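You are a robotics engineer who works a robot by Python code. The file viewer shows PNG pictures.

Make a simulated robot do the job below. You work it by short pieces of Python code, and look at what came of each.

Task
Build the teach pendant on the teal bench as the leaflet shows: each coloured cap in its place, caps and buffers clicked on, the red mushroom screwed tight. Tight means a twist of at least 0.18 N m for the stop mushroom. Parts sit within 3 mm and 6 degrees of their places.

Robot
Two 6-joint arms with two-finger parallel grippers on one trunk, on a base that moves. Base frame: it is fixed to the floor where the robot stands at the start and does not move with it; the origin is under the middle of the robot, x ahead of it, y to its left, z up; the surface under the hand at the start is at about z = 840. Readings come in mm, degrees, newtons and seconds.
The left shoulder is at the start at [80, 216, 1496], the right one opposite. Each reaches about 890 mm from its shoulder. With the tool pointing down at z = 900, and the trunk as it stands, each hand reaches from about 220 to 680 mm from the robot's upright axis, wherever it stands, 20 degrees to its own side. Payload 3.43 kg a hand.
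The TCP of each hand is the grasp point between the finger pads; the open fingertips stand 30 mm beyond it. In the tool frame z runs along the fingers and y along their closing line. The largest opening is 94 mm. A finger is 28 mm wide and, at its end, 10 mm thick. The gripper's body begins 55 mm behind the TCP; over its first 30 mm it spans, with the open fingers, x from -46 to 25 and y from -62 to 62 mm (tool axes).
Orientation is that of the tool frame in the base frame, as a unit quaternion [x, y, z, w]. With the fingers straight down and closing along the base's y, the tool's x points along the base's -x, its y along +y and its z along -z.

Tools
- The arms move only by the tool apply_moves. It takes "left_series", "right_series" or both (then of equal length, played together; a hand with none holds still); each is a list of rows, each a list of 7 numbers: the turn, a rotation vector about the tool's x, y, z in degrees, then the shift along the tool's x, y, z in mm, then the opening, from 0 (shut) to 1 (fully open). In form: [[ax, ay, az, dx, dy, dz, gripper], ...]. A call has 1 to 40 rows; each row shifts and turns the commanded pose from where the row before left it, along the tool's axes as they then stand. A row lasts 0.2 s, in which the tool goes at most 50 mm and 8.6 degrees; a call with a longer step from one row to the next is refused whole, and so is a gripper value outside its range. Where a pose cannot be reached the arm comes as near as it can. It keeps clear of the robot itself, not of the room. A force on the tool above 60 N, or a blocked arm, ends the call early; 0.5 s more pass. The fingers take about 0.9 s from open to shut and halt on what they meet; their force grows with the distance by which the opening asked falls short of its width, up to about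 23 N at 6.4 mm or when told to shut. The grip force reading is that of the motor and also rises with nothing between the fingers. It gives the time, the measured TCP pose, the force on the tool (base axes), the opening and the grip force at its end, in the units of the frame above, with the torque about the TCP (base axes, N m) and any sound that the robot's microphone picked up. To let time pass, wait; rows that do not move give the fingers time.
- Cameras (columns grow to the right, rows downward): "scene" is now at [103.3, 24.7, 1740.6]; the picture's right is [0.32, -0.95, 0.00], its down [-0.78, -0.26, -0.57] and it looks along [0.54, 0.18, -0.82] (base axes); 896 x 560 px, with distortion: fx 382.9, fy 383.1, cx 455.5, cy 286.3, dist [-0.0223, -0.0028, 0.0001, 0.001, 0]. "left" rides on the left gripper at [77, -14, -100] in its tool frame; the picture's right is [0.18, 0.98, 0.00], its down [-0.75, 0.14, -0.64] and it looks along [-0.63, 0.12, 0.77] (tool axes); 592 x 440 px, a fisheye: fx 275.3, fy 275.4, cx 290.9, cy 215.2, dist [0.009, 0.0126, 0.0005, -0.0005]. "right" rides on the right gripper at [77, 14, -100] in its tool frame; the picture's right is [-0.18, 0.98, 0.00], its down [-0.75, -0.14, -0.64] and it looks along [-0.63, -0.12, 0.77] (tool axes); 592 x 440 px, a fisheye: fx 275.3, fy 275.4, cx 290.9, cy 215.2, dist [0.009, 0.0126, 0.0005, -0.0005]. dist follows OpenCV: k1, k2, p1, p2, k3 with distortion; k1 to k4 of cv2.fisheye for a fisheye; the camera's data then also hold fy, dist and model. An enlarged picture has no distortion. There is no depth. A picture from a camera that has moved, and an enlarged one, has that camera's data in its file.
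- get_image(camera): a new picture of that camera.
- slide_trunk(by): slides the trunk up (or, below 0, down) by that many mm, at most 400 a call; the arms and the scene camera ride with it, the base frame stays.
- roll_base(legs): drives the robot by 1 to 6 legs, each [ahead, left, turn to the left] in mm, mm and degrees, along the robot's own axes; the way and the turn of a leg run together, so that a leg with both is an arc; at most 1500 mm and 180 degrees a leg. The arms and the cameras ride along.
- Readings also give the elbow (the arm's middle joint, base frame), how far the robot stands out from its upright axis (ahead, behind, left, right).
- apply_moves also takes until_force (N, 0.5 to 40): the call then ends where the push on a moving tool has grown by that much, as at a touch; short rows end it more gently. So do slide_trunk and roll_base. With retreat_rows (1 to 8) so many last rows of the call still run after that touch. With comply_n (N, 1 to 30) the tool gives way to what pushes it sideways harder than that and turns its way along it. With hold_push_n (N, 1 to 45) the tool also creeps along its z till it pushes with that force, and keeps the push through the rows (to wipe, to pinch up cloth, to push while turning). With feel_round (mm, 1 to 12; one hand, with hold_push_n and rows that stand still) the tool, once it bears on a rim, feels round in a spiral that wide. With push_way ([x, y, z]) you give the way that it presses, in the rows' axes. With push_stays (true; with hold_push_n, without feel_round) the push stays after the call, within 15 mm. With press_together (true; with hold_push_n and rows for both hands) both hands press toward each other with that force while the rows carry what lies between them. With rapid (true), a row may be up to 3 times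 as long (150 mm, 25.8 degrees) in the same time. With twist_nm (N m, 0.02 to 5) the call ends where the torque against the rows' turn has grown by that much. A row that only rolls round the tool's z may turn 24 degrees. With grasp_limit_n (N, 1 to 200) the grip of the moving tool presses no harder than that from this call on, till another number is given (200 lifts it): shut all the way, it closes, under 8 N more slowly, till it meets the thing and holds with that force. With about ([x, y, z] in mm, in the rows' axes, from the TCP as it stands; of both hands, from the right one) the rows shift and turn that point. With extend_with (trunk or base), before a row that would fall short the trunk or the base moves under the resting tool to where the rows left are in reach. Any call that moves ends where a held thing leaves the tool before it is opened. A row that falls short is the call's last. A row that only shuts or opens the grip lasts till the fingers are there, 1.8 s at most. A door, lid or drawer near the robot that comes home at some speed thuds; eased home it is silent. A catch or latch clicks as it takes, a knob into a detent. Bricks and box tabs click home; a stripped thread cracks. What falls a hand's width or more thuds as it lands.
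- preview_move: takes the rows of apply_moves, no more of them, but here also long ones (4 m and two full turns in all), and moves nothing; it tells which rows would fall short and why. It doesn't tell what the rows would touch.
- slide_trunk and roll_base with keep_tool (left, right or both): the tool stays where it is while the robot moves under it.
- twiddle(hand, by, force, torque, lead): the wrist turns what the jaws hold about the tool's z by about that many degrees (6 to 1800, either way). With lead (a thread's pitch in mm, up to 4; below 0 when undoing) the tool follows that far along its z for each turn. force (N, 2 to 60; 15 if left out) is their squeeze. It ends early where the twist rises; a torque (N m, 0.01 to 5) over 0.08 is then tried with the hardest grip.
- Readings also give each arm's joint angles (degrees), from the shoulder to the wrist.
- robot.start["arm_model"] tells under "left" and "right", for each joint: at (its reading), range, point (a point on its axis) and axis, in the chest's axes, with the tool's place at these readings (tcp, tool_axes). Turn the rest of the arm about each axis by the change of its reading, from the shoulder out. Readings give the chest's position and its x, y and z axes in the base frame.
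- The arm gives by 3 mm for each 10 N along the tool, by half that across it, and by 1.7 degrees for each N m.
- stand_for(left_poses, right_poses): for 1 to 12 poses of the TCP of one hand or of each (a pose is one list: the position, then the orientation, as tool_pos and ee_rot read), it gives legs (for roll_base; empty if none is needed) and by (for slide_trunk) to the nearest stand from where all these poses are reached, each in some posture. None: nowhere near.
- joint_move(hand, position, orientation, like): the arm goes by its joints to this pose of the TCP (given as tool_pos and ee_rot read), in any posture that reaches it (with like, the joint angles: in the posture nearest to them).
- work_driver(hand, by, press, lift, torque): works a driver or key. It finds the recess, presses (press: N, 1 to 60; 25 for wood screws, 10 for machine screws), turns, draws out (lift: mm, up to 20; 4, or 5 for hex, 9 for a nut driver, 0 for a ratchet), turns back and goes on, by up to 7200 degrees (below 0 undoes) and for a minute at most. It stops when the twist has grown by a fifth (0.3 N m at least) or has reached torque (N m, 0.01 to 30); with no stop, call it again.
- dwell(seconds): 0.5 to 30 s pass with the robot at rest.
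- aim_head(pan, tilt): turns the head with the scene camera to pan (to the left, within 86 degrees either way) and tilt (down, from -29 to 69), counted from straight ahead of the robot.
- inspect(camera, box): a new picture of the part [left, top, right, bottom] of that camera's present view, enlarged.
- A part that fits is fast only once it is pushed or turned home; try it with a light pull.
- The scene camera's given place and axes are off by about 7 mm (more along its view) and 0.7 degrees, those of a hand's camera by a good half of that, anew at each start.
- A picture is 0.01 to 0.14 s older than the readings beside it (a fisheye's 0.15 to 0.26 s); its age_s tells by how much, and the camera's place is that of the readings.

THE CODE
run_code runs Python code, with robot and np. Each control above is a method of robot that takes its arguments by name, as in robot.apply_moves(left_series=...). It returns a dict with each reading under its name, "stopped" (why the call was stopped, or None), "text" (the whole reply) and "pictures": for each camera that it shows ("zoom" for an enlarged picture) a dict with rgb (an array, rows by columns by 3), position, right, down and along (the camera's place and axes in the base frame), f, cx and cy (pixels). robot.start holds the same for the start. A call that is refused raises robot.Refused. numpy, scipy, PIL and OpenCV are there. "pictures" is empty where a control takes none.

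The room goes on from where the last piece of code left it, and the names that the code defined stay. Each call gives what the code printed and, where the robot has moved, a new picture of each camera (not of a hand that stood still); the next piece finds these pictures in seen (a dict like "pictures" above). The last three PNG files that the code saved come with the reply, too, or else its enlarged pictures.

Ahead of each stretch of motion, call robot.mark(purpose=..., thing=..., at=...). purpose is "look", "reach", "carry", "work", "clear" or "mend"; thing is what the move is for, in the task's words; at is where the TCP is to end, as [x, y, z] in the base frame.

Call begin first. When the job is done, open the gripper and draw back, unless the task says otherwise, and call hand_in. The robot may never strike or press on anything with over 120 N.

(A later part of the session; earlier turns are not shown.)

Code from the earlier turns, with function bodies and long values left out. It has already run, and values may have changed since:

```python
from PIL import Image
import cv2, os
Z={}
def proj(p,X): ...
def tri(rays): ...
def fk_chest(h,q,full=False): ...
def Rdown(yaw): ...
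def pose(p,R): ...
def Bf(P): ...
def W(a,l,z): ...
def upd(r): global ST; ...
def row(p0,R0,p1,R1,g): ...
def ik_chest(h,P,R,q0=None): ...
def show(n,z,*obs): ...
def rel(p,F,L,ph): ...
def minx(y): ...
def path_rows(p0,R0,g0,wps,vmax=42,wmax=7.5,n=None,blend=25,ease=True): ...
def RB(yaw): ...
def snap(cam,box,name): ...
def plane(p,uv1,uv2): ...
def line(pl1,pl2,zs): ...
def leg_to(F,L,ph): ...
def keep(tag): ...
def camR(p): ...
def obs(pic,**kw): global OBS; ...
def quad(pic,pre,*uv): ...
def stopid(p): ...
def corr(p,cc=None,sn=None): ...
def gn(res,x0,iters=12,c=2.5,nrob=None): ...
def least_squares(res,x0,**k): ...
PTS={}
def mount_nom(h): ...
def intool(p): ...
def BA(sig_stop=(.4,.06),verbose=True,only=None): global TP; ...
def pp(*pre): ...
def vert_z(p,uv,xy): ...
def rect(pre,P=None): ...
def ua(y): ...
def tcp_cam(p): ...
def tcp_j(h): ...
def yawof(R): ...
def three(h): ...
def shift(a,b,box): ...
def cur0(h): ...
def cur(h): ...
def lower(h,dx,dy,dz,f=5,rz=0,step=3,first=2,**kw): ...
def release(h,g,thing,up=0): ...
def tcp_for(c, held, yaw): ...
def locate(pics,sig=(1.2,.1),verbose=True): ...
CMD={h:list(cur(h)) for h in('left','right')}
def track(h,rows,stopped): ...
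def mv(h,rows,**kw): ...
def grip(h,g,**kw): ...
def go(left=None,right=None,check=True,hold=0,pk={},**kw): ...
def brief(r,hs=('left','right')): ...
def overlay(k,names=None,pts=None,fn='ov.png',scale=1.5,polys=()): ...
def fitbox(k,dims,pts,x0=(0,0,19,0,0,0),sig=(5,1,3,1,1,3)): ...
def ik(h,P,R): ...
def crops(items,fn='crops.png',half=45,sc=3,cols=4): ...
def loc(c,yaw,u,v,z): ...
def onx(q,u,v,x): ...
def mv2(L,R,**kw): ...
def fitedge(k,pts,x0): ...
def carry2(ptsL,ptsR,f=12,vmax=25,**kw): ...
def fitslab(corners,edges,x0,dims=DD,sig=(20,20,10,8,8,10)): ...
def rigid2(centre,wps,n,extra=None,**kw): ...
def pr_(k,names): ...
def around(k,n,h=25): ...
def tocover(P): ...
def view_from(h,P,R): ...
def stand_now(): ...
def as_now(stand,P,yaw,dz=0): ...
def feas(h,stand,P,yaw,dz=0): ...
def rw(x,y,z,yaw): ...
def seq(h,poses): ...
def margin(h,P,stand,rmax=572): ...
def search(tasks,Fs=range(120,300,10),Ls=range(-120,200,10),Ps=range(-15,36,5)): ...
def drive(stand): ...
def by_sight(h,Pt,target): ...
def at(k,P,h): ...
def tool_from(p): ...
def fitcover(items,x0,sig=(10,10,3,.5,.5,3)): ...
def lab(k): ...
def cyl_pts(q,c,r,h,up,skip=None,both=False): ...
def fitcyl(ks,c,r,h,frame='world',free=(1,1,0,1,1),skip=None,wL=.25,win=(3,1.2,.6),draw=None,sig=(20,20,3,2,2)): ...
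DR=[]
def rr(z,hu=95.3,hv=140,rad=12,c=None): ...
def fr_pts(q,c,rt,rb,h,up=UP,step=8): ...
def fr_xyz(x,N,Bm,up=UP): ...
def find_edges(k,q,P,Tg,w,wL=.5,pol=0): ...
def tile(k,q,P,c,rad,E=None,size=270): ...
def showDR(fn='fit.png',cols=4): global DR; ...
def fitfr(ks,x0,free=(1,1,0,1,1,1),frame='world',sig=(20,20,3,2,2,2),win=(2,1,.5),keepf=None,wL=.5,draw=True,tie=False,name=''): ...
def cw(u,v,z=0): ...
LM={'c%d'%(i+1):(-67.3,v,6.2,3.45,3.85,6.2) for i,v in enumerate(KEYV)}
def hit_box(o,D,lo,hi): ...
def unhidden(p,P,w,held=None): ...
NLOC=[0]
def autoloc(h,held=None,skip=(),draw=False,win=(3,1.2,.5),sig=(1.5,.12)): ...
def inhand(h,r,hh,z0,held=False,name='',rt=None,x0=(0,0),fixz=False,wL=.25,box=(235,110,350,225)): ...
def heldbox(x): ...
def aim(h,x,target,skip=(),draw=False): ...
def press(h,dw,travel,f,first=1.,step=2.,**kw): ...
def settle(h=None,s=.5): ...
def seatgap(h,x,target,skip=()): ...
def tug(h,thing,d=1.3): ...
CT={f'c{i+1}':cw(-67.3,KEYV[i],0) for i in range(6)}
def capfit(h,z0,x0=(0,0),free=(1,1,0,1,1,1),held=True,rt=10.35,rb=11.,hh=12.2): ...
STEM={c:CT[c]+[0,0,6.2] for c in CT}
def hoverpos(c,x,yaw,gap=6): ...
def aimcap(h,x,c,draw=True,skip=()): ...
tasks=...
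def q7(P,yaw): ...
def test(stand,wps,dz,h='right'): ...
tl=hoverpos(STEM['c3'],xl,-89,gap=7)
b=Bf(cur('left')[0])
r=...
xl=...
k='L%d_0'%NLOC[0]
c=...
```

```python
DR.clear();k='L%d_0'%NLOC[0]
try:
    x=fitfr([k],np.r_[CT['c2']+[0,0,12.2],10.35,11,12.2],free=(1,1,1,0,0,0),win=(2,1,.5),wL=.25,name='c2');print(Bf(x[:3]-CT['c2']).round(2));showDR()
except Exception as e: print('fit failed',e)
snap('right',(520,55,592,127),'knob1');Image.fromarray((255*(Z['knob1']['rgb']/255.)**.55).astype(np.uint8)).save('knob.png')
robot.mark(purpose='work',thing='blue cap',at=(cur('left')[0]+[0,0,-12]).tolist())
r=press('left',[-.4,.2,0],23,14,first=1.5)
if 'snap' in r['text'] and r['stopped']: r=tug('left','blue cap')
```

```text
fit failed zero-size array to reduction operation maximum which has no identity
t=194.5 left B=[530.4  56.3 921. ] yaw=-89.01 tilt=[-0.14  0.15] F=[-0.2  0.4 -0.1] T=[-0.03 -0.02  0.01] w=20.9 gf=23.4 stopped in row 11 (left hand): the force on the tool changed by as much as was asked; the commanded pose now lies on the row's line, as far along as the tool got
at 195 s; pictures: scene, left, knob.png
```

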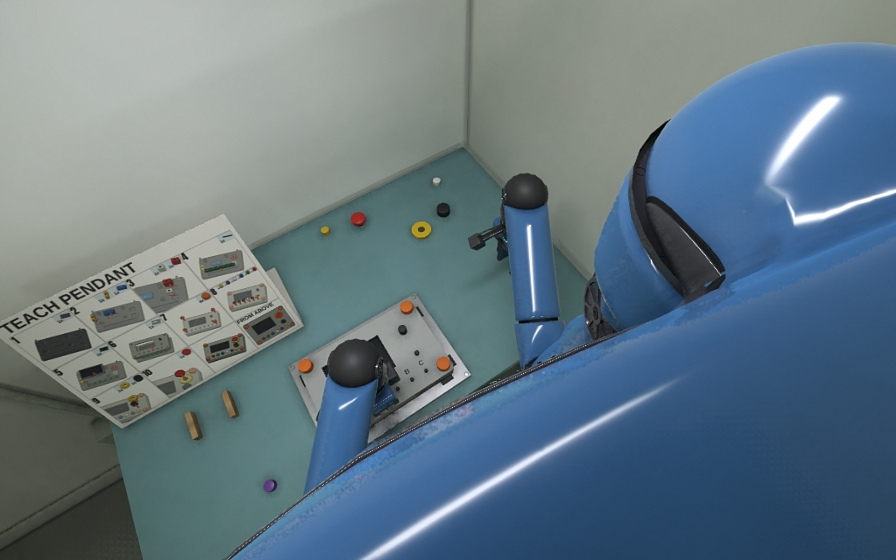

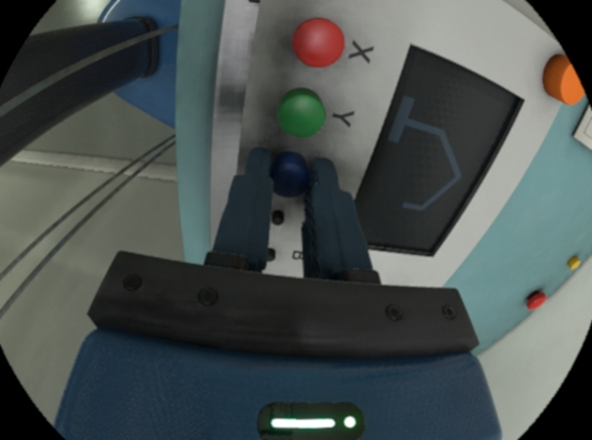

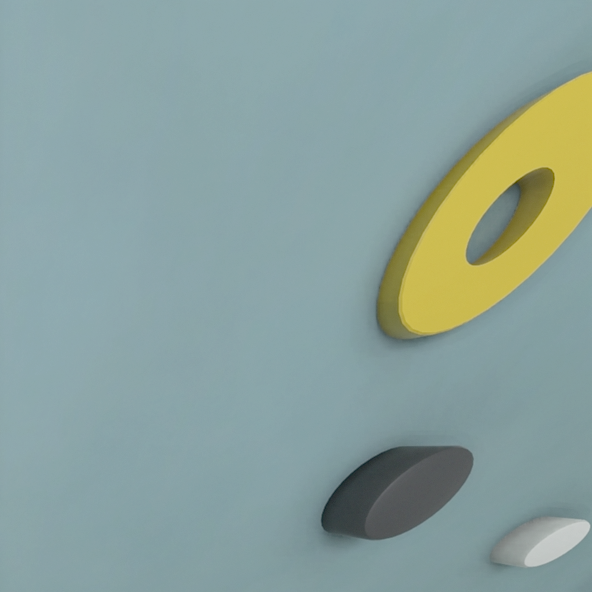

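```python
print(r['text'][-600:])
xl2,dl_,Rt=aimcap('left',xl,'c3',draw=False)
r=tug('left','blue cap')
```

```text
t angles: [32.2, -1.4, 0.0, 112.5, -0.1, -111.0, 61.6]
right_elbow: [395.3, -45.1, 1082.4]
left joints allow a turn about the tool's z of: [120.0, -220.0]
trunk travel left (down, up): [-778.0, 62.0]
robot x, y, heading: [198.2, 122.3, 25.2]
stands out: [418.0, 378.0, 354.0, 448.0]
chest position: [201.9, 120.5, 1445.2]
chest axes: [[0.9035, 0.4285, -0.0002], [-0.4285, 0.9035, 0.0001], [0.0002, 0.0, 1.0]]
head pan, tilt: [-38.0, 61.9]
stopped in row 11 (left hand): the force on the tool changed by as much as was asked; the commanded pose now lies on the row's line, as far along as the tool got
left tool [ 0.1  -0.41 22.07] rt,rb,h [10.35 11.   12.2 ] n 26 med 2.32 bad 8
left tool [ 2.   -0.07 19.12] rt,rb,h [10.35 11.   12.2 ] n 30 med 0.65 bad 2
loc left [531.43  55.78 919.74] yaw -89.34 tilt [-0.19  0.33] d [ 0.72 -0.28  1.68  0.15 -0.12  0.25] {'bfl': (2, 0.45), 'c4': (39, 0.05), 'of': (40, 0.05), 'ol': (2, 0.01), 'on': (26, 0.12), 'wf': (42, 0.09), 'wl': (14, 0.42), 'wn': (43, 0.15), 'wr': (9, 0.28)}
  offset tool [ 1.21 -0.47 -6.42] bench [-0.47  1.17  6.43]
t=195.6 left B=[530.3  56.3 922. ] yaw=-89.01 tilt=[-0.14  0.15] F=[-0.6  1.  -0.4] T=[ 0.03 -0.01 -0.01] w=20.9 gf=22.4
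at 196 s; pictures: scene, 1243_zoom.png, 1244_zoom.png, 1245_zoom.png
```

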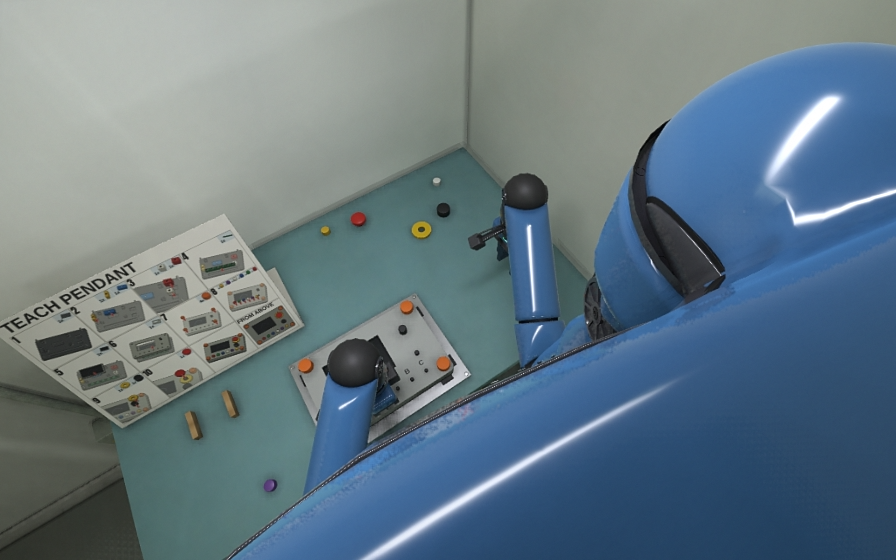

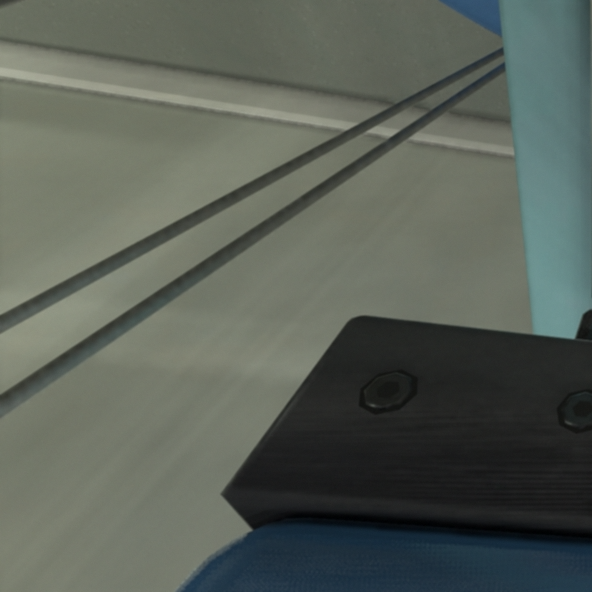

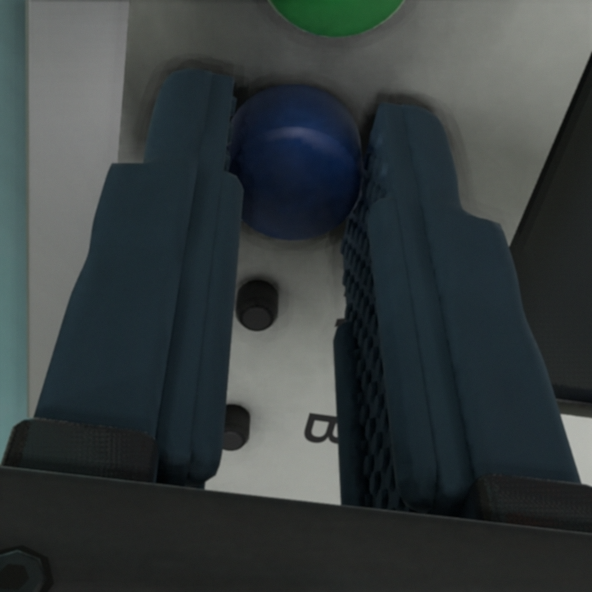

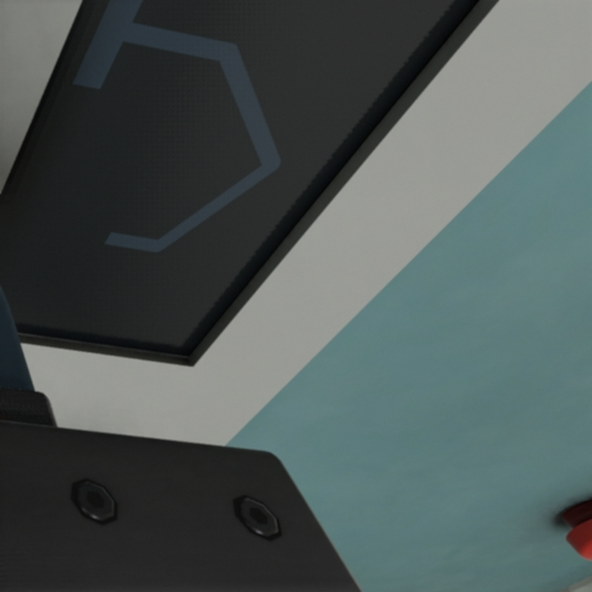

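```python
DR.clear()
x=capfit('left',20,x0=(1,0),free=(1,1,1,0,0,0))
x=capfit('left',x[2],x0=x[:2],free=(1,1,1,0,0,0));showDR()
Image.fromarray((255*(Z['in_left']['rgb']/255.)**.5).astype(np.uint8)).save('in.png')
Pt,Rt,ks=autoloc('left',held=heldbox(x))
print('bottom centre rel. seat',Bf(Pt+Rt@np.r_[x[:2],x[2]+x[5]]-CT['c3']).round(2))
```

```text
left tool [ 1.53 -0.29 19.82] rt,rb,h [10.35 11.   12.2 ] n 30 med 0.17 bad 1
left tool [ 1.52 -0.29 19.82] rt,rb,h [10.35 11.   12.2 ] n 30 med 0.16 bad 0
loc left [531.39  55.94 920.8 ] yaw -89.36 tilt [-0.13  0.29] d [ 0.13  0.25  1.99  0.08 -0.04  0.24] {'bfl': (3, 0.31), 'c4': (39, 0.05), 'of': (41, 0.06), 'ol': (3, 0.02), 'on': (24, 0.12), 'wf': (42, 0.1), 'wl': (12, 0.33), 'wn': (43, 0.11), 'wr': (9, 0.3)}
bottom centre rel. seat [0.57 0.38 3.09]
at 196 s; pictures: fit.png, in.png
```

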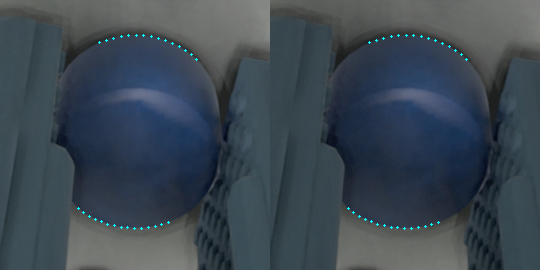

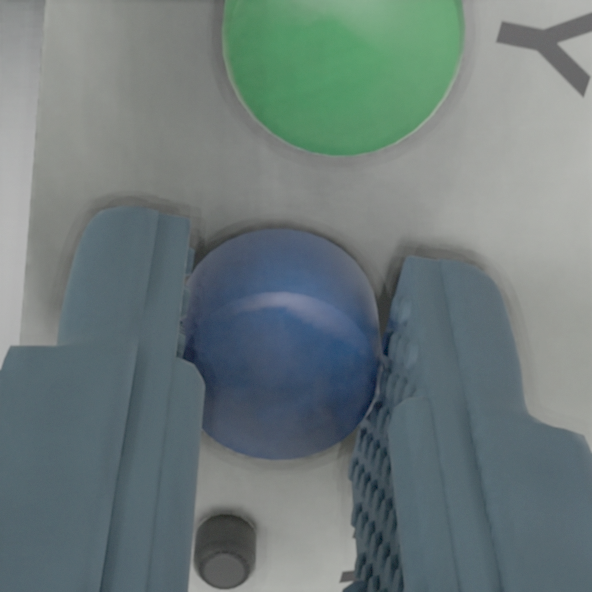

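```python
xl=x
robot.mark(purpose='mend',thing='blue cap',at=(cur('left')[0]+[0,0,-3]).tolist())
r=mv('left',[[0,0,0,0,0,-2.5,0],[0,0,0,0,0,-2,0]])
r=press('left',[-.5,-.35,0],19,19,first=.5,step=2)
DR.clear();x=capfit('left',19,x0=(1,0),free=(1,1,1,0,0,0));x=capfit('left',x[2],x0=x[:2],free=(1,1,1,0,0,0));showDR()
Pt,Rt,ks=autoloc('left',held=heldbox(x))
print('bottom centre rel. seat',Bf(Pt+Rt@np.r_[x[:2],x[2]+x[5]]-CT['c3']).round(2))
```

```text
t=196.3 left B=[530.6  56.9 926.9] yaw=-89.01 tilt=[-0.14  0.15] F=[-0.4  0.4 -1.1] T=[-0.02  0.02 -0.01] w=20.9 gf=22.8 
t=198.7 left B=[529.1  55.7 916.4] yaw=-89.01 tilt=[-0.04  0.07] F=[ 0.9  2.1 18.4] T=[-0.04 -0.   -0.04] w=20.9 gf=23.2 heard: snap
left tool [ 1.9  -0.25 16.04] rt,rb,h [10.35 11.   12.2 ] n 29 med 0.23 bad 0
left tool [ 1.92 -0.25 16.01] rt,rb,h [10.35 11.   12.2 ] n 28 med 0.23 bad 0
loc left [530.87  55.34 914.12] yaw -89.31 tilt [0.16 0.2 ] d [ 0.66  0.5   1.66  0.13 -0.05  0.29] {'c4': (42, 0.06), 'of': (35, 0.05), 'on': (19, 0.25), 'wf': (42, 0.06), 'wl': (19, 0.1), 'wn': (40, 0.15), 'wr': (10, 0.35)}
bottom centre rel. seat [0.24 0.12 0.22]
at 199 s; pictures: scene, left, fit.png
```

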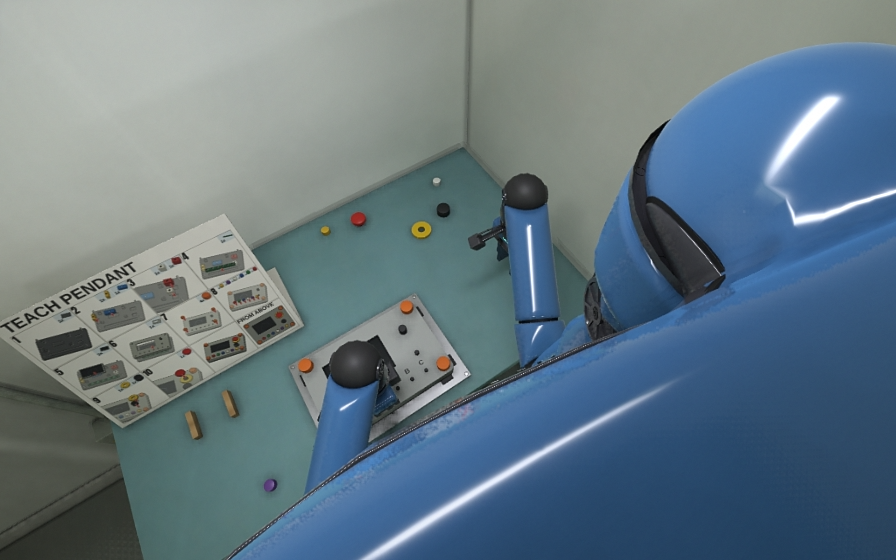

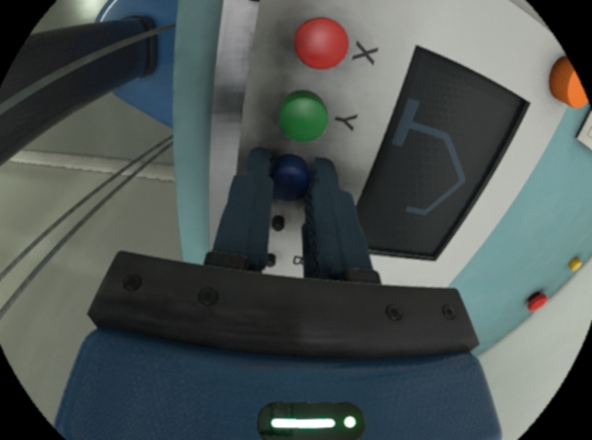

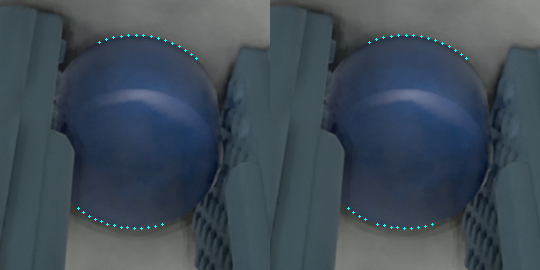

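```python
robot.mark(purpose='work',thing='blue cap',at=(cur('left')[0]+[0,0,1]).tolist())
r=mv('left',[[0,0,0,0,0,-4,0],[0,0,0,0,0,-3.8,0]]+[[0,0,0,0,0,0,0]]*4)
```

```text
t=200.0 left B=[528.1  55.7 916.6] yaw=-89.06 tilt=[-0.1   0.13] F=[ 1.  -0.2  0.4] T=[-0.04 -0.04  0.01] w=21.0 gf=22.9 heard: pop
at 200 s; pictures: scene
```

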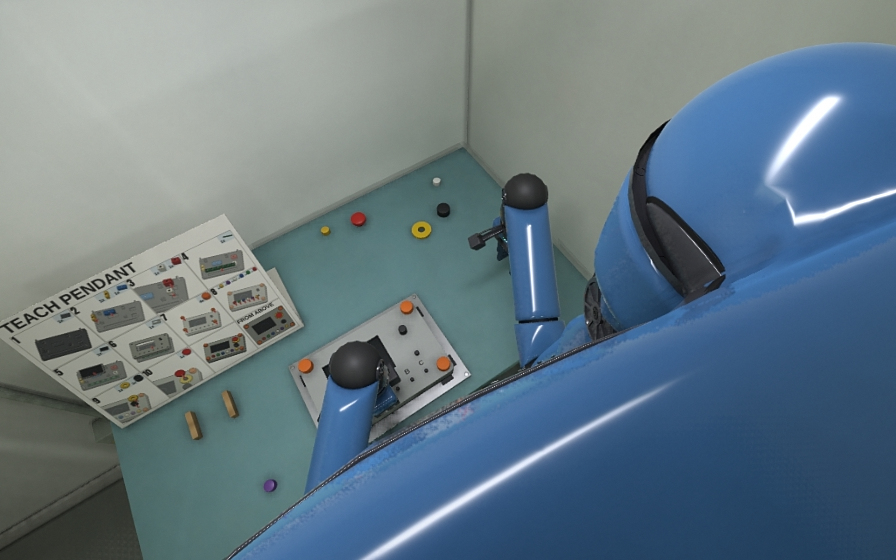

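```python
def seat(h,c,z0,x0=(1,0),P=None):
    DR.clear();x=capfit(h,z0,x0=x0,free=(1,1,1,0,0,0));x=capfit(h,x[2],x0=x[:2],free=(1,1,1,0,0,0));showDR()
    Pt,Rt,ks=autoloc(h,held=heldbox(x))
    d=Bf(Pt+Rt@np.r_[x[:2],x[2]+x[5]]-CT[c]);print('bottom centre rel. seat',d.round(2));return x,d
xl,d=seat('left','c3',16,(1.9,-.2))
Image.fromarray((255*(Z['in_left']['rgb']/255.)**.5).astype(np.uint8)).save('in.png')
```

```text
left tool [ 1.95 -0.25 15.97] rt,rb,h [10.35 11.   12.2 ] n 28 med 0.21 bad 0
left tool [ 1.99 -0.26 15.91] rt,rb,h [10.35 11.   12.2 ] n 28 med 0.22 bad 0
loc left [530.86  56.18 914.89] yaw -89.23 tilt [-0.07  0.14] d [ 0.52  0.85  2.28  0.06 -0.15  0.13] {'c4': (43, 0.08), 'of': (35, 0.11), 'on': (23, 0.08), 'wf': (42, 0.16), 'wn': (39, 0.09), 'wr': (9, 0.0)}
bottom centre rel. seat [0.1  1.   1.08]
at 200 s; pictures: fit.png, in.png
```

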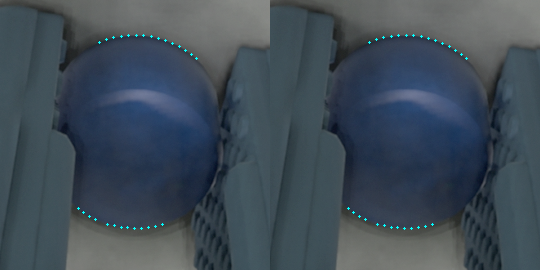

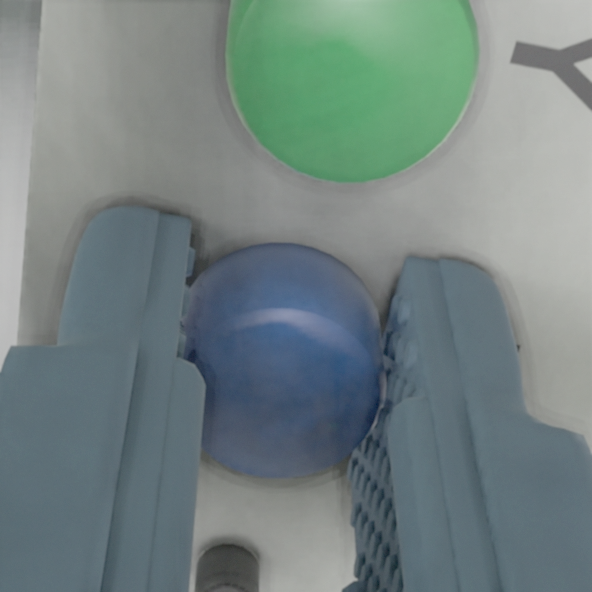

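```python
robot.mark(purpose='mend',thing='blue cap',at=(cur('left')[0]+[0,0,13]).tolist())
r=mv('left',[[0,0,0,0,0,0,.31],[0,0,0,.6,0,-6.3,.31],[0,0,0,0,0,0,.31],[0,0,0,0,0,0,0],[0,0,0,0,0,-4,0],[0,0,0,0,0,-4,0],[0,0,0,0,0,0,0],[0,0,0,0,0,0,0]])
xl,d=seat('left','c3',22,(.5,-.2))
```

```text
t=203.0 left B=[529.1  56.9 930.4] yaw=-88.99 tilt=[-0.1  0.2] F=[ 0.4  0.  -1. ] T=[ 0.02 -0.01  0.  ] w=21.0 gf=23.2 
left tool [ 1.38 -0.18 22.92] rt,rb,h [10.35 11.   12.2 ] n 30 med 0.19 bad 0
left tool [ 1.38 -0.2  22.93] rt,rb,h [10.35 11.   12.2 ] n 30 med 0.16 bad 0
loc left [530.43  56.05 928.96] yaw -89.40 tilt [0.01 0.29] d [-0.22  0.16  2.29  0.12 -0.06  0.27] {'bfl': (3, 0.19), 'c4': (45, 0.08), 'c5': (14, 0.1), 'of': (48, 0.06), 'ol': (6, 0.09), 'on': (18, 0.12), 'wf': (43, 0.09), 'wl': (8, 0.05), 'wn': (47, 0.12), 'wr': (10, 0.24)}
bottom centre rel. seat [-0.22  0.36  8.14]
at 203 s; pictures: scene, left, fit.png
```

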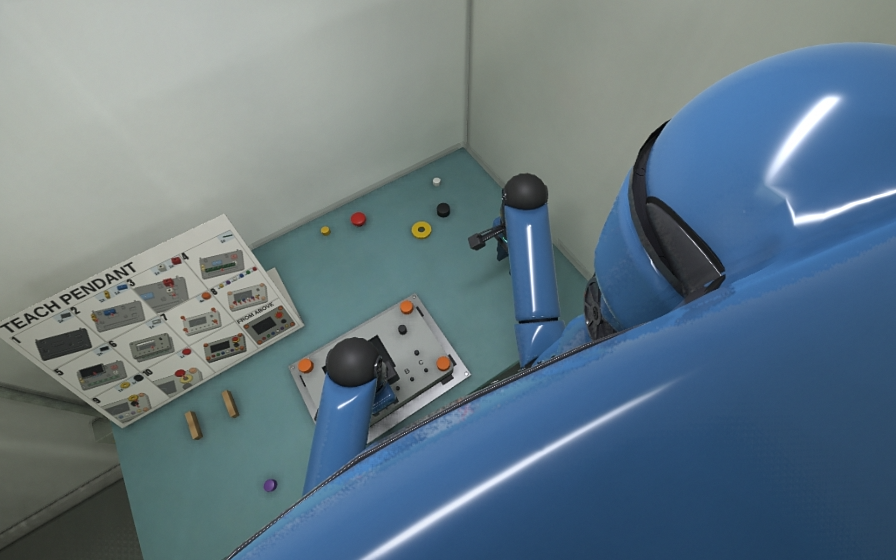

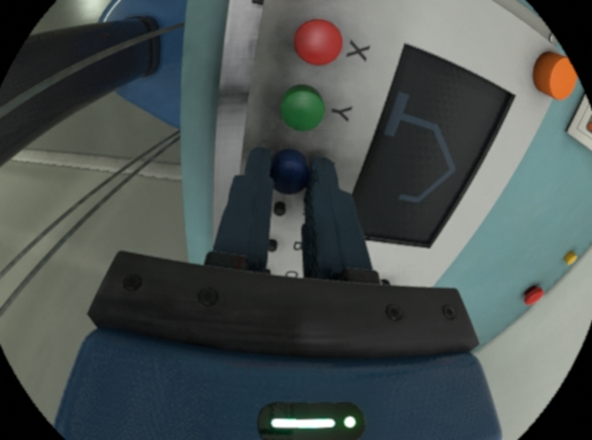

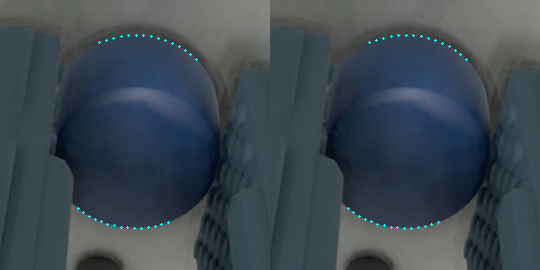

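```python
robot.mark(purpose='work',thing='blue cap',at=(cur('left')[0]+[0,0,-10]).tolist())
r=press('left',[.3,-.4,0],18.5,19,first=.5,step=2)
xl,d=seat('left','c3',19.5,(1.4,-.2))
```

```text
t=205.3 left B=[529.8  55.8 918.1] yaw=-88.94 tilt=[0.   0.18] F=[-1.7  2.1 13.7] T=[ 0.09 -0.    0.  ] w=21.1 gf=23.1 heard: snap
left tool [ 1.84 -0.28 19.52] rt,rb,h [10.35 11.   12.2 ] n 29 med 0.25 bad 0
left tool [ 1.86 -0.29 19.5 ] rt,rb,h [10.35 11.   12.2 ] n 29 med 0.16 bad 0
loc left [530.9   55.17 917.51] yaw -89.28 tilt [0.21 0.35] d [ 0.31  2.   -0.58  0.1  -0.    0.4 ] {'c4': (43, 0.12), 'of': (39, 0.06), 'on': (22, 0.24), 'wf': (41, 0.05), 'wl': (19, 0.16), 'wn': (42, 0.15), 'wr': (10, 0.33)}
bottom centre rel. seat [ 0.26 -0.02  0.13]
at 205 s; pictures: scene, left, fit.png
```

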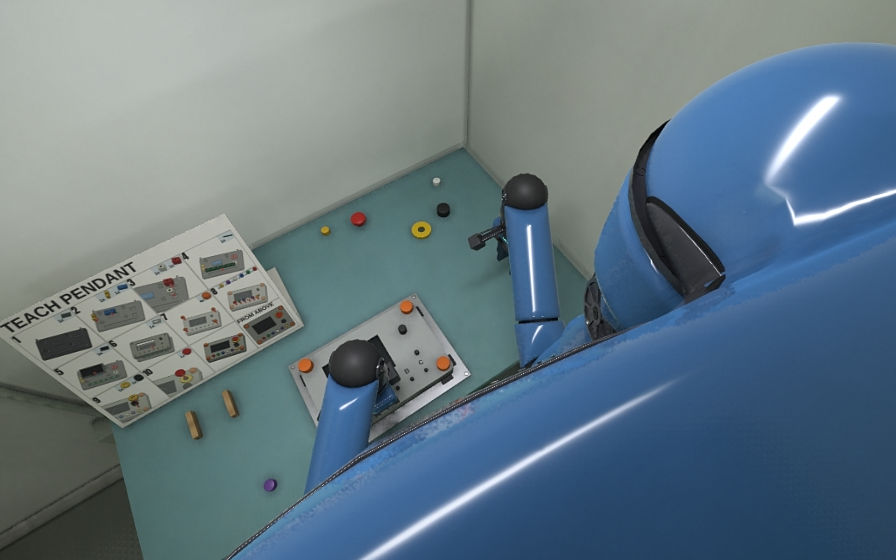

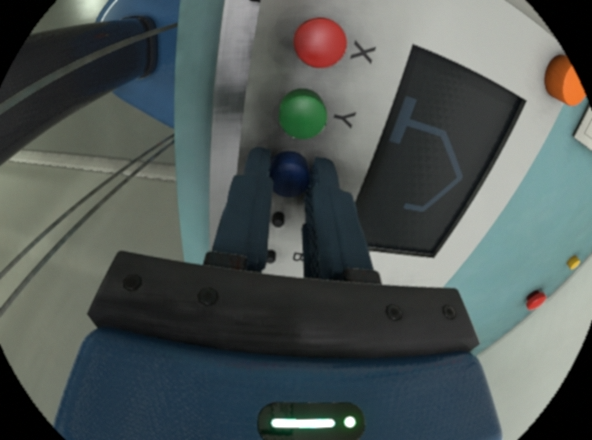

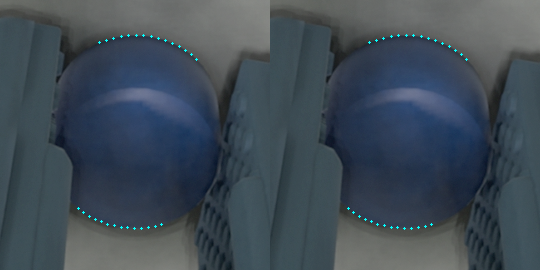

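```python
robot.mark(purpose='work',thing='blue cap',at=(cur('left')[0]+[0,0,1]).tolist())
r=mv('left',[[0,0,0,0,0,-4,0],[0,0,0,0,0,-3.6,0]]+[[0,0,0,0,0,0,0]]*4)
xl,d=seat('left','c3',19.5,(1.8,-.2))
```

```text
t=206.6 left B=[529.7  55.7 917.6] yaw=-89.14 tilt=[-0.08  0.09] F=[ 2.  -1.1 -5.1] T=[-0.06 -0.03  0.03] w=20.8 gf=23.2 
left tool [ 2.17 -0.28 17.44] rt,rb,h [10.35 11.   12.2 ] n 29 med 0.22 bad 0
left tool [ 2.19 -0.27 17.38] rt,rb,h [10.35 11.   12.2 ] n 29 med 0.27 bad 1
loc left [530.85  55.51 916.08] yaw -89.30 tilt [0.03 0.26] d [-0.36  0.14  1.79  0.15 -0.04  0.23] {'c4': (42, 0.07), 'of': (37, 0.09), 'on': (22, 0.11), 'wf': (42, 0.11), 'wl': (17, 0.05), 'wn': (40, 0.11), 'wr': (10, 0.19)}
bottom centre rel. seat [0.12 0.6  0.81]
at 207 s; pictures: scene, fit.png
```

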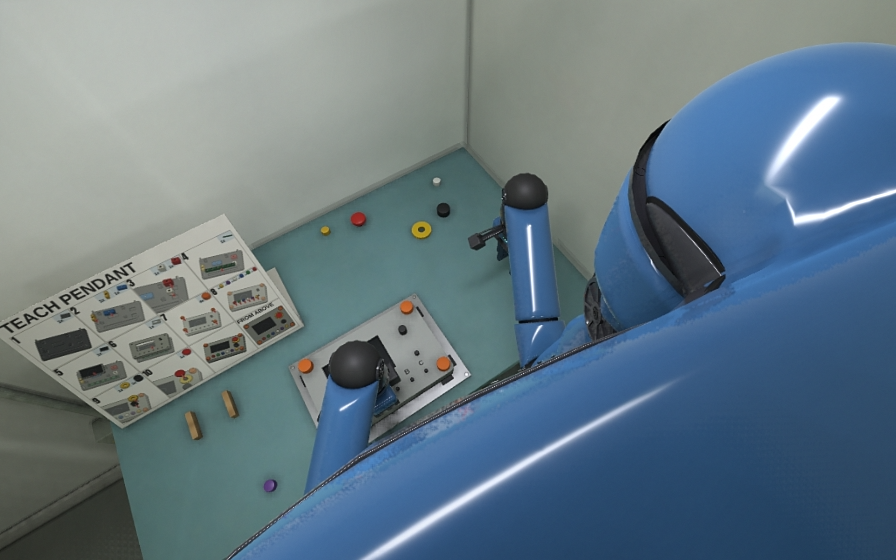

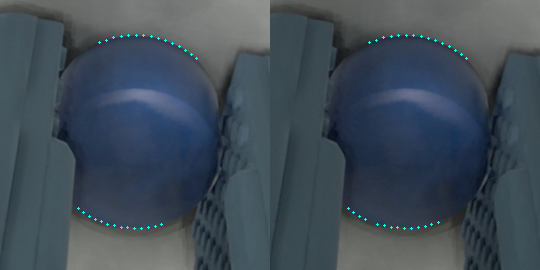

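```python
release('left',.38,'blue cap',up=30)
CMD['left'][0]=cur('left')[0]+[0,0,1.]
LM.pop('c3')
b=Bf(cur('left')[0])
robot.mark(purpose='reach',thing='purple cap',at=W(510.1,326.8,876).tolist())
r=go(left=[(W(b[0],b[1],955),RB(-89),.38),(W(511,315,950),RB(-89),.38),(W(510.1,326.8,905),RB(-89),.38),(W(510.1,326.8,877),RB(-89),.38)],pk=dict(vmax=35,blend=20),hold=2)
DR.clear();xl=capfit('left',23.5,free=(1,1,1,0,0,0),held=False);showDR()
```

```text
t=208.2 left B=[529.2  55.9 917.8] yaw=-89.09 tilt=[0.09 0.07] F=[ 0.5 -0.2 -0.6] T=[-0.02 -0.02  0.  ] w=36.0 gf=0.1 
t=211.3 left B=[510.3 326.6 877.9] yaw=-89.10 tilt=[0.1  0.05] F=[-0.1 -0.4  1. ] T=[-0.    0.02 -0.01] w=36.0 gf=0.2 
 miss {'left': (array([ 0.2, -0.2,  0.9]), array([-0.1 ,  0.05,  0.1 ]))}
left tool [-0.09 -0.41 23.85] rt,rb,h [10.35 11.   12.2 ] n 72 med 0.32 bad 1
at 211 s; pictures: scene, left, fit.png
```

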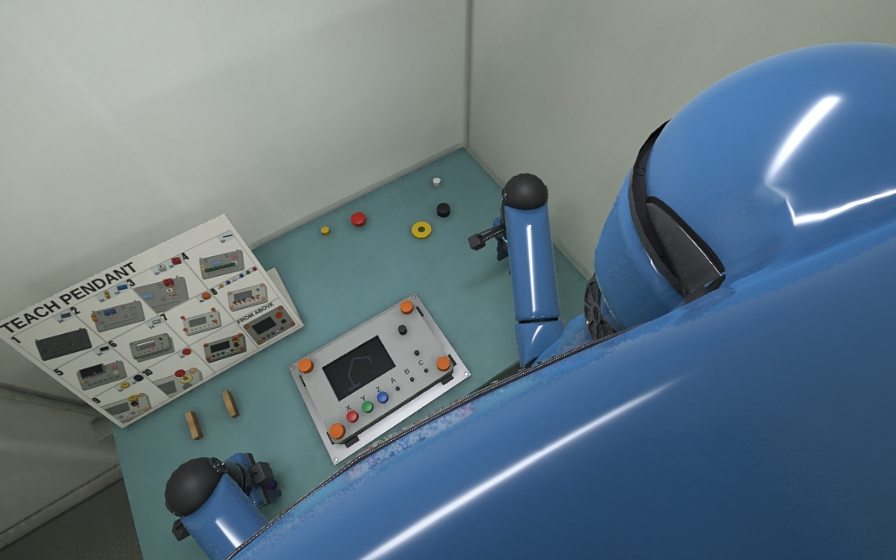

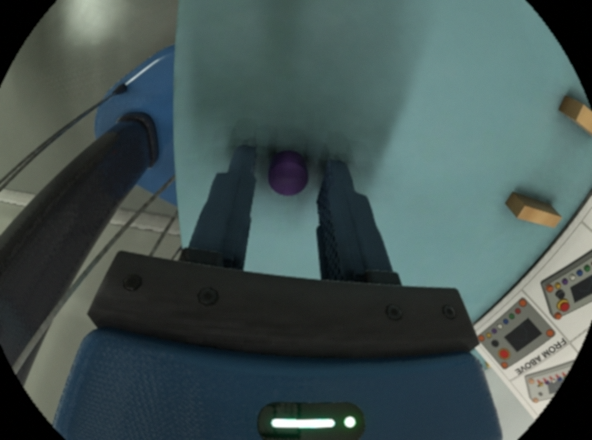

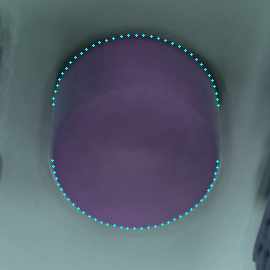

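```python
r=mv('left',[[0,0,0,0,-.2,.8,0],[0,0,0,0,0,0,0]]) if False else grip('left',0)
DR.clear();xl=capfit('left',23.8,x0=(0,-.2),free=(1,1,1,0,0,0))
tl=hoverpos(STEM['c5'],xl,-89,gap=6.5);b=Bf(cur('left')[0])
robot.mark(purpose='carry',thing='purple cap',at=W(*tl).tolist())
r=go(left=[(W(b[0],b[1],956),RB(-89),0),(W(tl[0],tl[1],956),RB(-89),0),(W(*tl),RB(-89),0)],pk=dict(vmax=35,blend=20),hold=2)
if r: xl,dl_,Rt=aimcap('left',xl,'c5');showDR()
```

```text
t=212.1 left B=[509.1 325.2 878.9] yaw=-89.11 tilt=[0.05 0.04] F=[ 0.3 -0.3  0.7] T=[ 0.01 -0.01  0.01] w=20.8 gf=23.1 
left tool [ 0.73 -0.26 24.25] rt,rb,h [10.35 11.   12.2 ] n 30 med 0.15 bad 0
t=215.8 left B=[531.6  -9.6 935.4] yaw=-89.09 tilt=[0.09 0.07] F=[1.  0.3 0.2] T=[ 0.02 -0.01 -0.02] w=20.8 gf=23.1 
 miss {'left': (array([0.4, 1.7, 0.5]), array([-0.09,  0.07,  0.09]))}
left tool [ 0.72 -0.27 24.25] rt,rb,h [10.35 11.   12.2 ] n 30 med 0.19 bad 0
left tool [ 0.75 -0.26 24.2 ] rt,rb,h [10.35 11.   12.2 ] n 30 med 0.2 bad 0
loc left [533.12  -9.88 933.5 ] yaw -89.14 tilt [0.1  0.35] d [-2.18  2.08  1.02  0.22 -0.01  0.14] {'bfr': (17, 0.44), 'bnr': (5, 0.24), 'c4': (45, 0.11), 'c6': (28, 0.1), 'mstem': (40, 0.22), 'of': (49, 0.1), 'on': (28, 0.05), 'wf': (35, 0.11), 'wn': (40, 0.16), 'wr': (44, 0.05)}
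  offset tool [-1.68 -1.93  5.14] bench [-1.9  -1.68 -5.15]
at 216 s; pictures: scene, left, loc.png, fit.png
```

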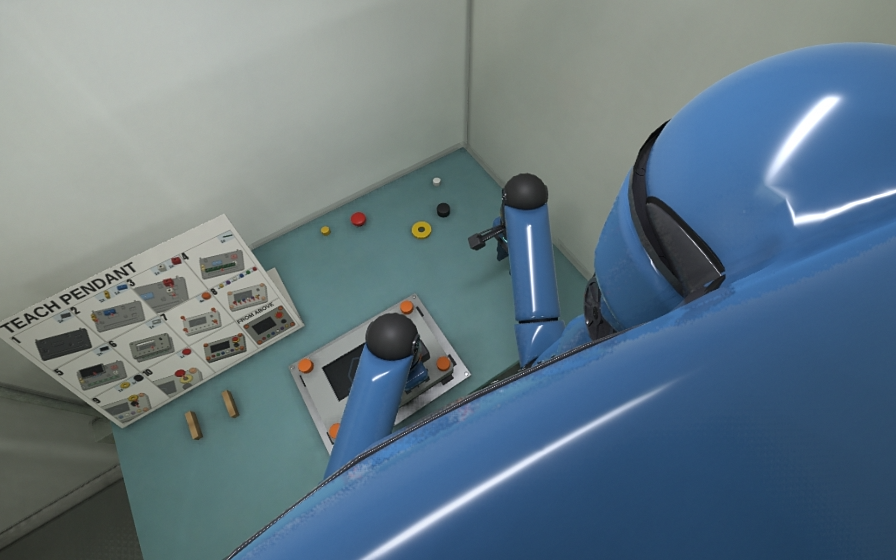

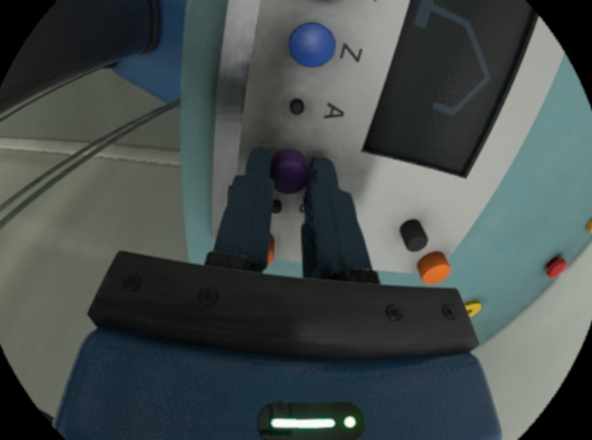

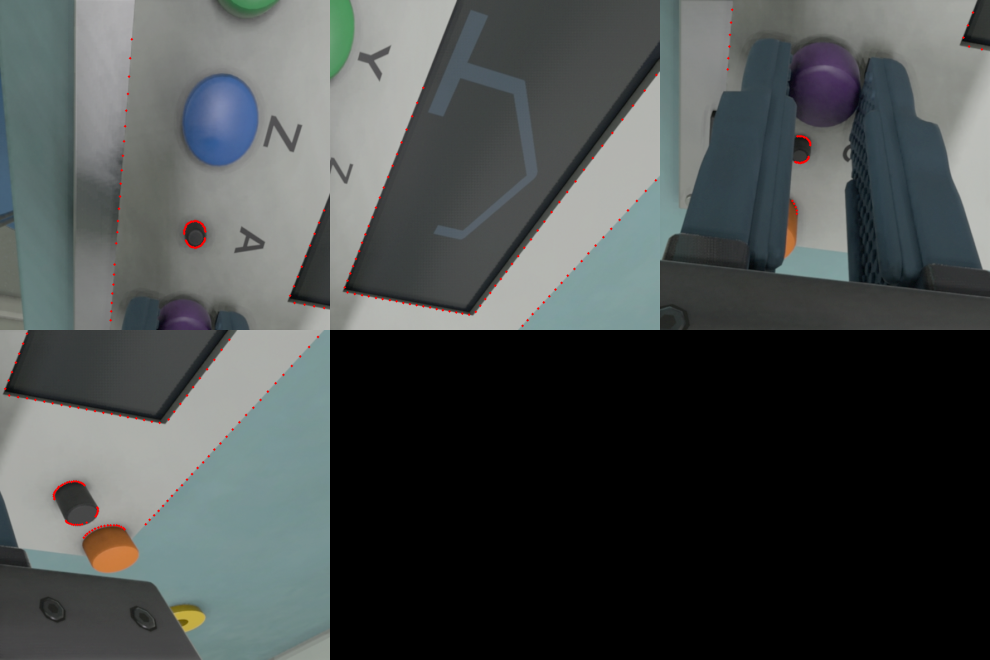

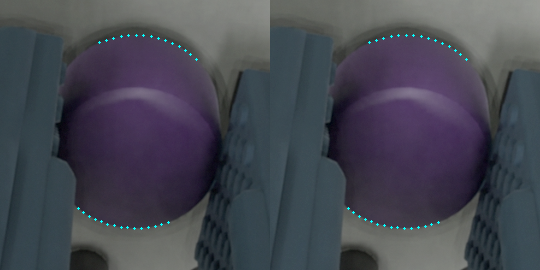

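```python
def clickon(h,thing,dw,depth,over=9.5,f=19):
    robot.mark(purpose='work',thing=thing,at=(cur(h)[0]+W(dw[0],dw[1],-depth)).tolist())
    r=press(h,dw,depth+over,f,first=1.)
    if 'snap' not in r['text']: print('NO SNAP');return r
    F=max(r[h+'_contact_force'][2],0);d=1.4 if r['stopped'] and F<3 else (F+3.5)/2.2
    return mv(h,[[0,0,0,0,0,-d/2,0]]*2+[[0,0,0,0,0,0,0]]*4)
r=clickon('left','purple cap',dl_,11.35)
xl,d=seat('left','c5',20.5,(1.2,-.2))
```

```text
t=218.5 left B=[530.9 -11.4 924.7] yaw=-89.05 tilt=[ 0.16 -0.02] F=[ 1.5 -1.   1.5] T=[-0.02 -0.03 -0.03] w=20.8 gf=23.5 heard: snap | stopped in row 11 (left hand): the force on the tool changed by as much as was asked; the commanded pose now lies on the row's line, as far along as the tool got
t=219.7 left B=[530.  -11.4 924.2] yaw=-89.04 tilt=[0.11 0.03] F=[ 1.3 -1.1 -1.9] T=[-0.05 -0.02  0.02] w=20.8 gf=22.9 
left tool [ 0.83 -0.28 23.99] rt,rb,h [10.35 11.   12.2 ] n 29 med 0.22 bad 0
left tool [ 0.84 -0.29 23.97] rt,rb,h [10.35 11.   12.2 ] n 29 med 0.21 bad 0
loc left [531.34 -11.33 922.49] yaw -89.14 tilt [0.19 0.31] d [0.05 0.66 0.62 0.26 0.   0.12] {'bfr': (12, 0.23), 'bnr': (2, 0.36), 'c4': (45, 0.11), 'c6': (39, 0.08), 'mstem': (35, 0.23), 'of': (40, 0.1), 'on': (22, 0.05), 'wf': (32, 0.06), 'wn': (36, 0.21), 'wr': (41, 0.06)}
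bottom centre rel. seat [0.15 0.32 0.63]
at 220 s; pictures: scene, left, fit.png
```

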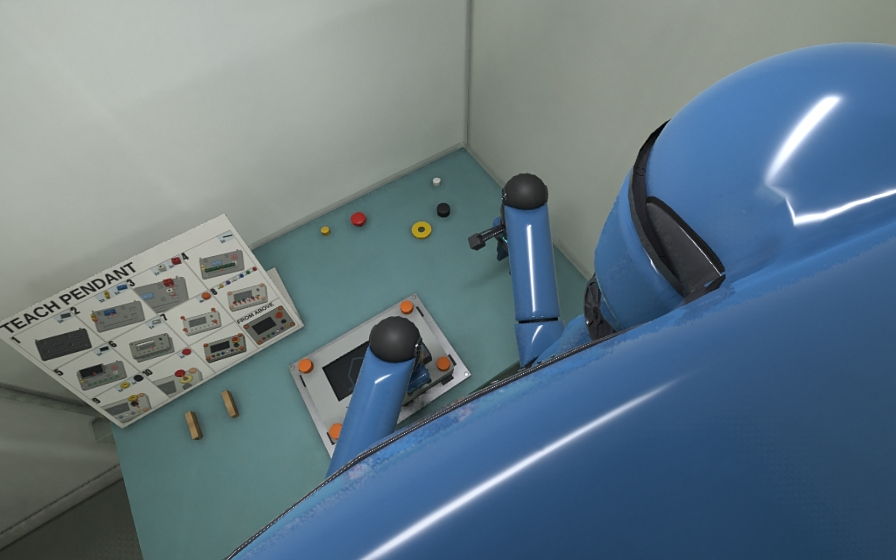

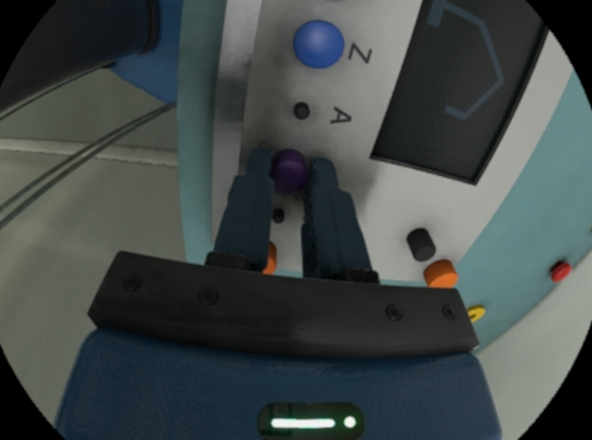

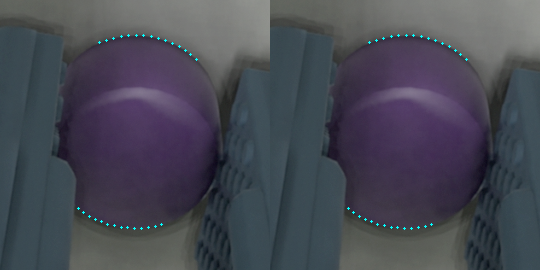

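```python
r=tug('left','purple cap',d=1.0)
```

```text
t=220.8 left B=[530.  -11.5 924.2] yaw=-89.03 tilt=[0.08 0.13] F=[ 0.1  2.  -5. ] T=[ 0.06 -0.03  0.02] w=20.8 gf=23.2
at 221 s; pictures: scene
```

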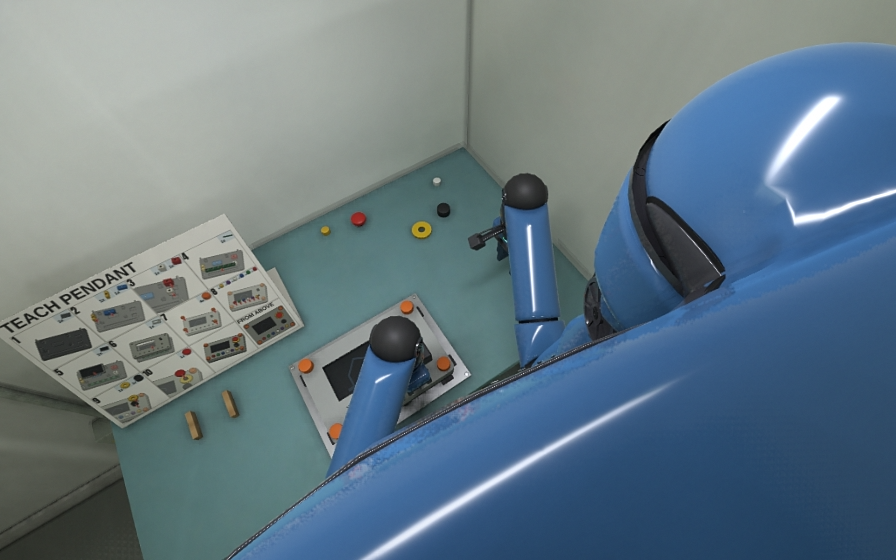

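```python
release('left',.38,'purple cap',up=30)
CMD['left'][0]=cur('left')[0]+[0,0,1.]
LM.pop('c5')
b=Bf(cur('left')[0])
robot.mark(purpose='clear',thing='purple cap',at=W(575,185,966).tolist())
r=go(left=[(W(b[0],b[1],962),RB(-89),.38),(W(575,185,966),RB(-28),.38)],pk=dict(vmax=35,blend=20))
if r:
    SC=(279,-10,30)
    robot.mark(purpose='reach',thing='white cap',at=W(800,-170,955).tolist())
    r=drive(SC)
```

```text
t=222.1 left B=[529.8 -11.8 924.7] yaw=-89.09 tilt=[0.13 0.03] F=[-0.1  0.4  1.1] T=[-0.03  0.    0.02] w=35.6 gf=0.0 
t=224.9 left B=[575.7 185.7 965.6] yaw=-27.84 tilt=[-0.21  0.04] F=[-1.   0.4  0.2] T=[ 0.02  0.02 -0.02] w=35.6 gf=0.0 
 miss {'left': (array([ 0.7,  0.7, -0.4]), array([ 0.07,  0.2 , -0.16]))}
t=226.8 left B=[530.2 264.3 964.9] yaw=-2.42 tilt=[-0.08 -0.09] F=[-0.8  0.1 -0.1] T=[ 0.05 -0.02  0.  ] w=35.6 gf=0.2 right B=[ 796.1 -170.7  957.9] yaw=-63.60 tilt=[ 0.12 -0.08] F=[ 0.1 -0.4  0.4] T=[-0.03  0.01  0.04] w=36.0 gf=0.0 
stand [281.6 -13.   30.1]
at 227 s; pictures: scene, right, left
```

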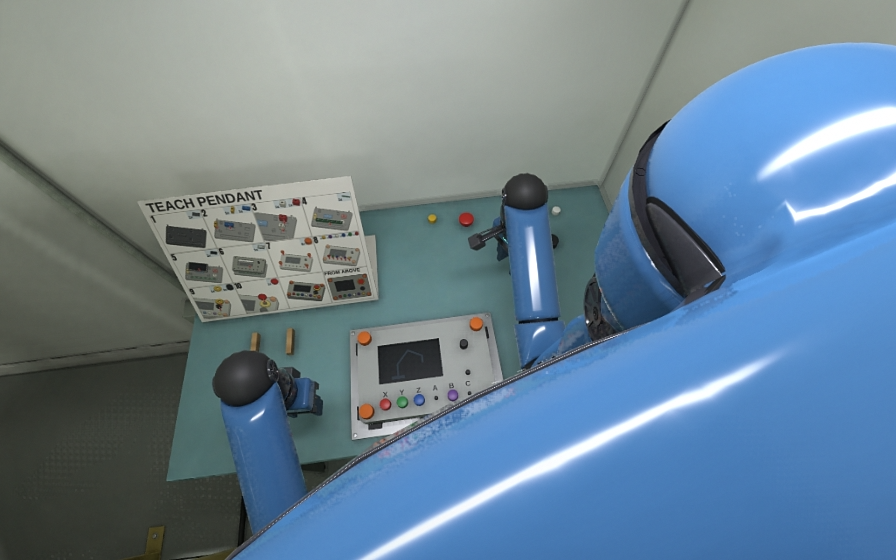

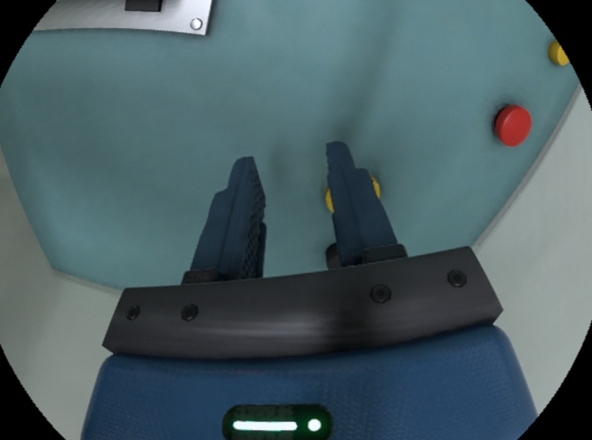

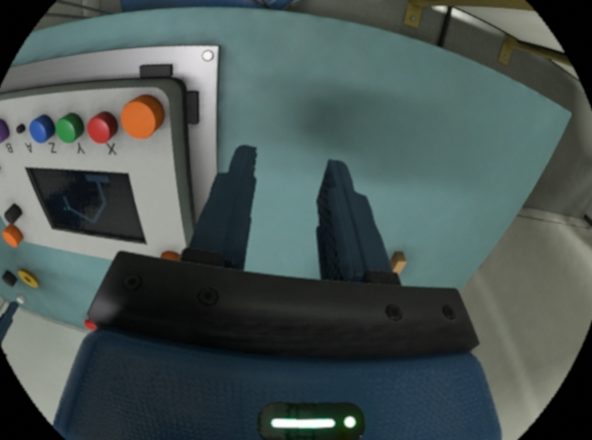

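```python
keep('C0')
snap('scene',(185,275,285,335),'lf910');Image.fromarray(Z['lf910']['rgb']).save('a.png')
snap('scene',(415,175,575,265),'farC');snap('right',(475,88,551,164),'mushC');snap('right',(530,20,592,82),'ycapC')
T=[]
for k,ns in(('farC',['wcap','ycap','mush','knob']),('mushC',['mush']),('ycapC',['ycap'])):
    im=(255*(Z[k]['rgb']/255.)**.7).astype(np.uint8).copy()
    for n in ns:
        u=proj(corr(Z[k]),PTS[n])[0];cv2.drawMarker(im,tuple(map(int,u.round())),(0,0,255),0,14,1)
    T.append(im)
Image.fromarray(T[0]).save('b.png');Image.fromarray(np.hstack(T[1:])).save('c.png')
```

```text
at 227 s; pictures: a.png, b.png, c.png
```

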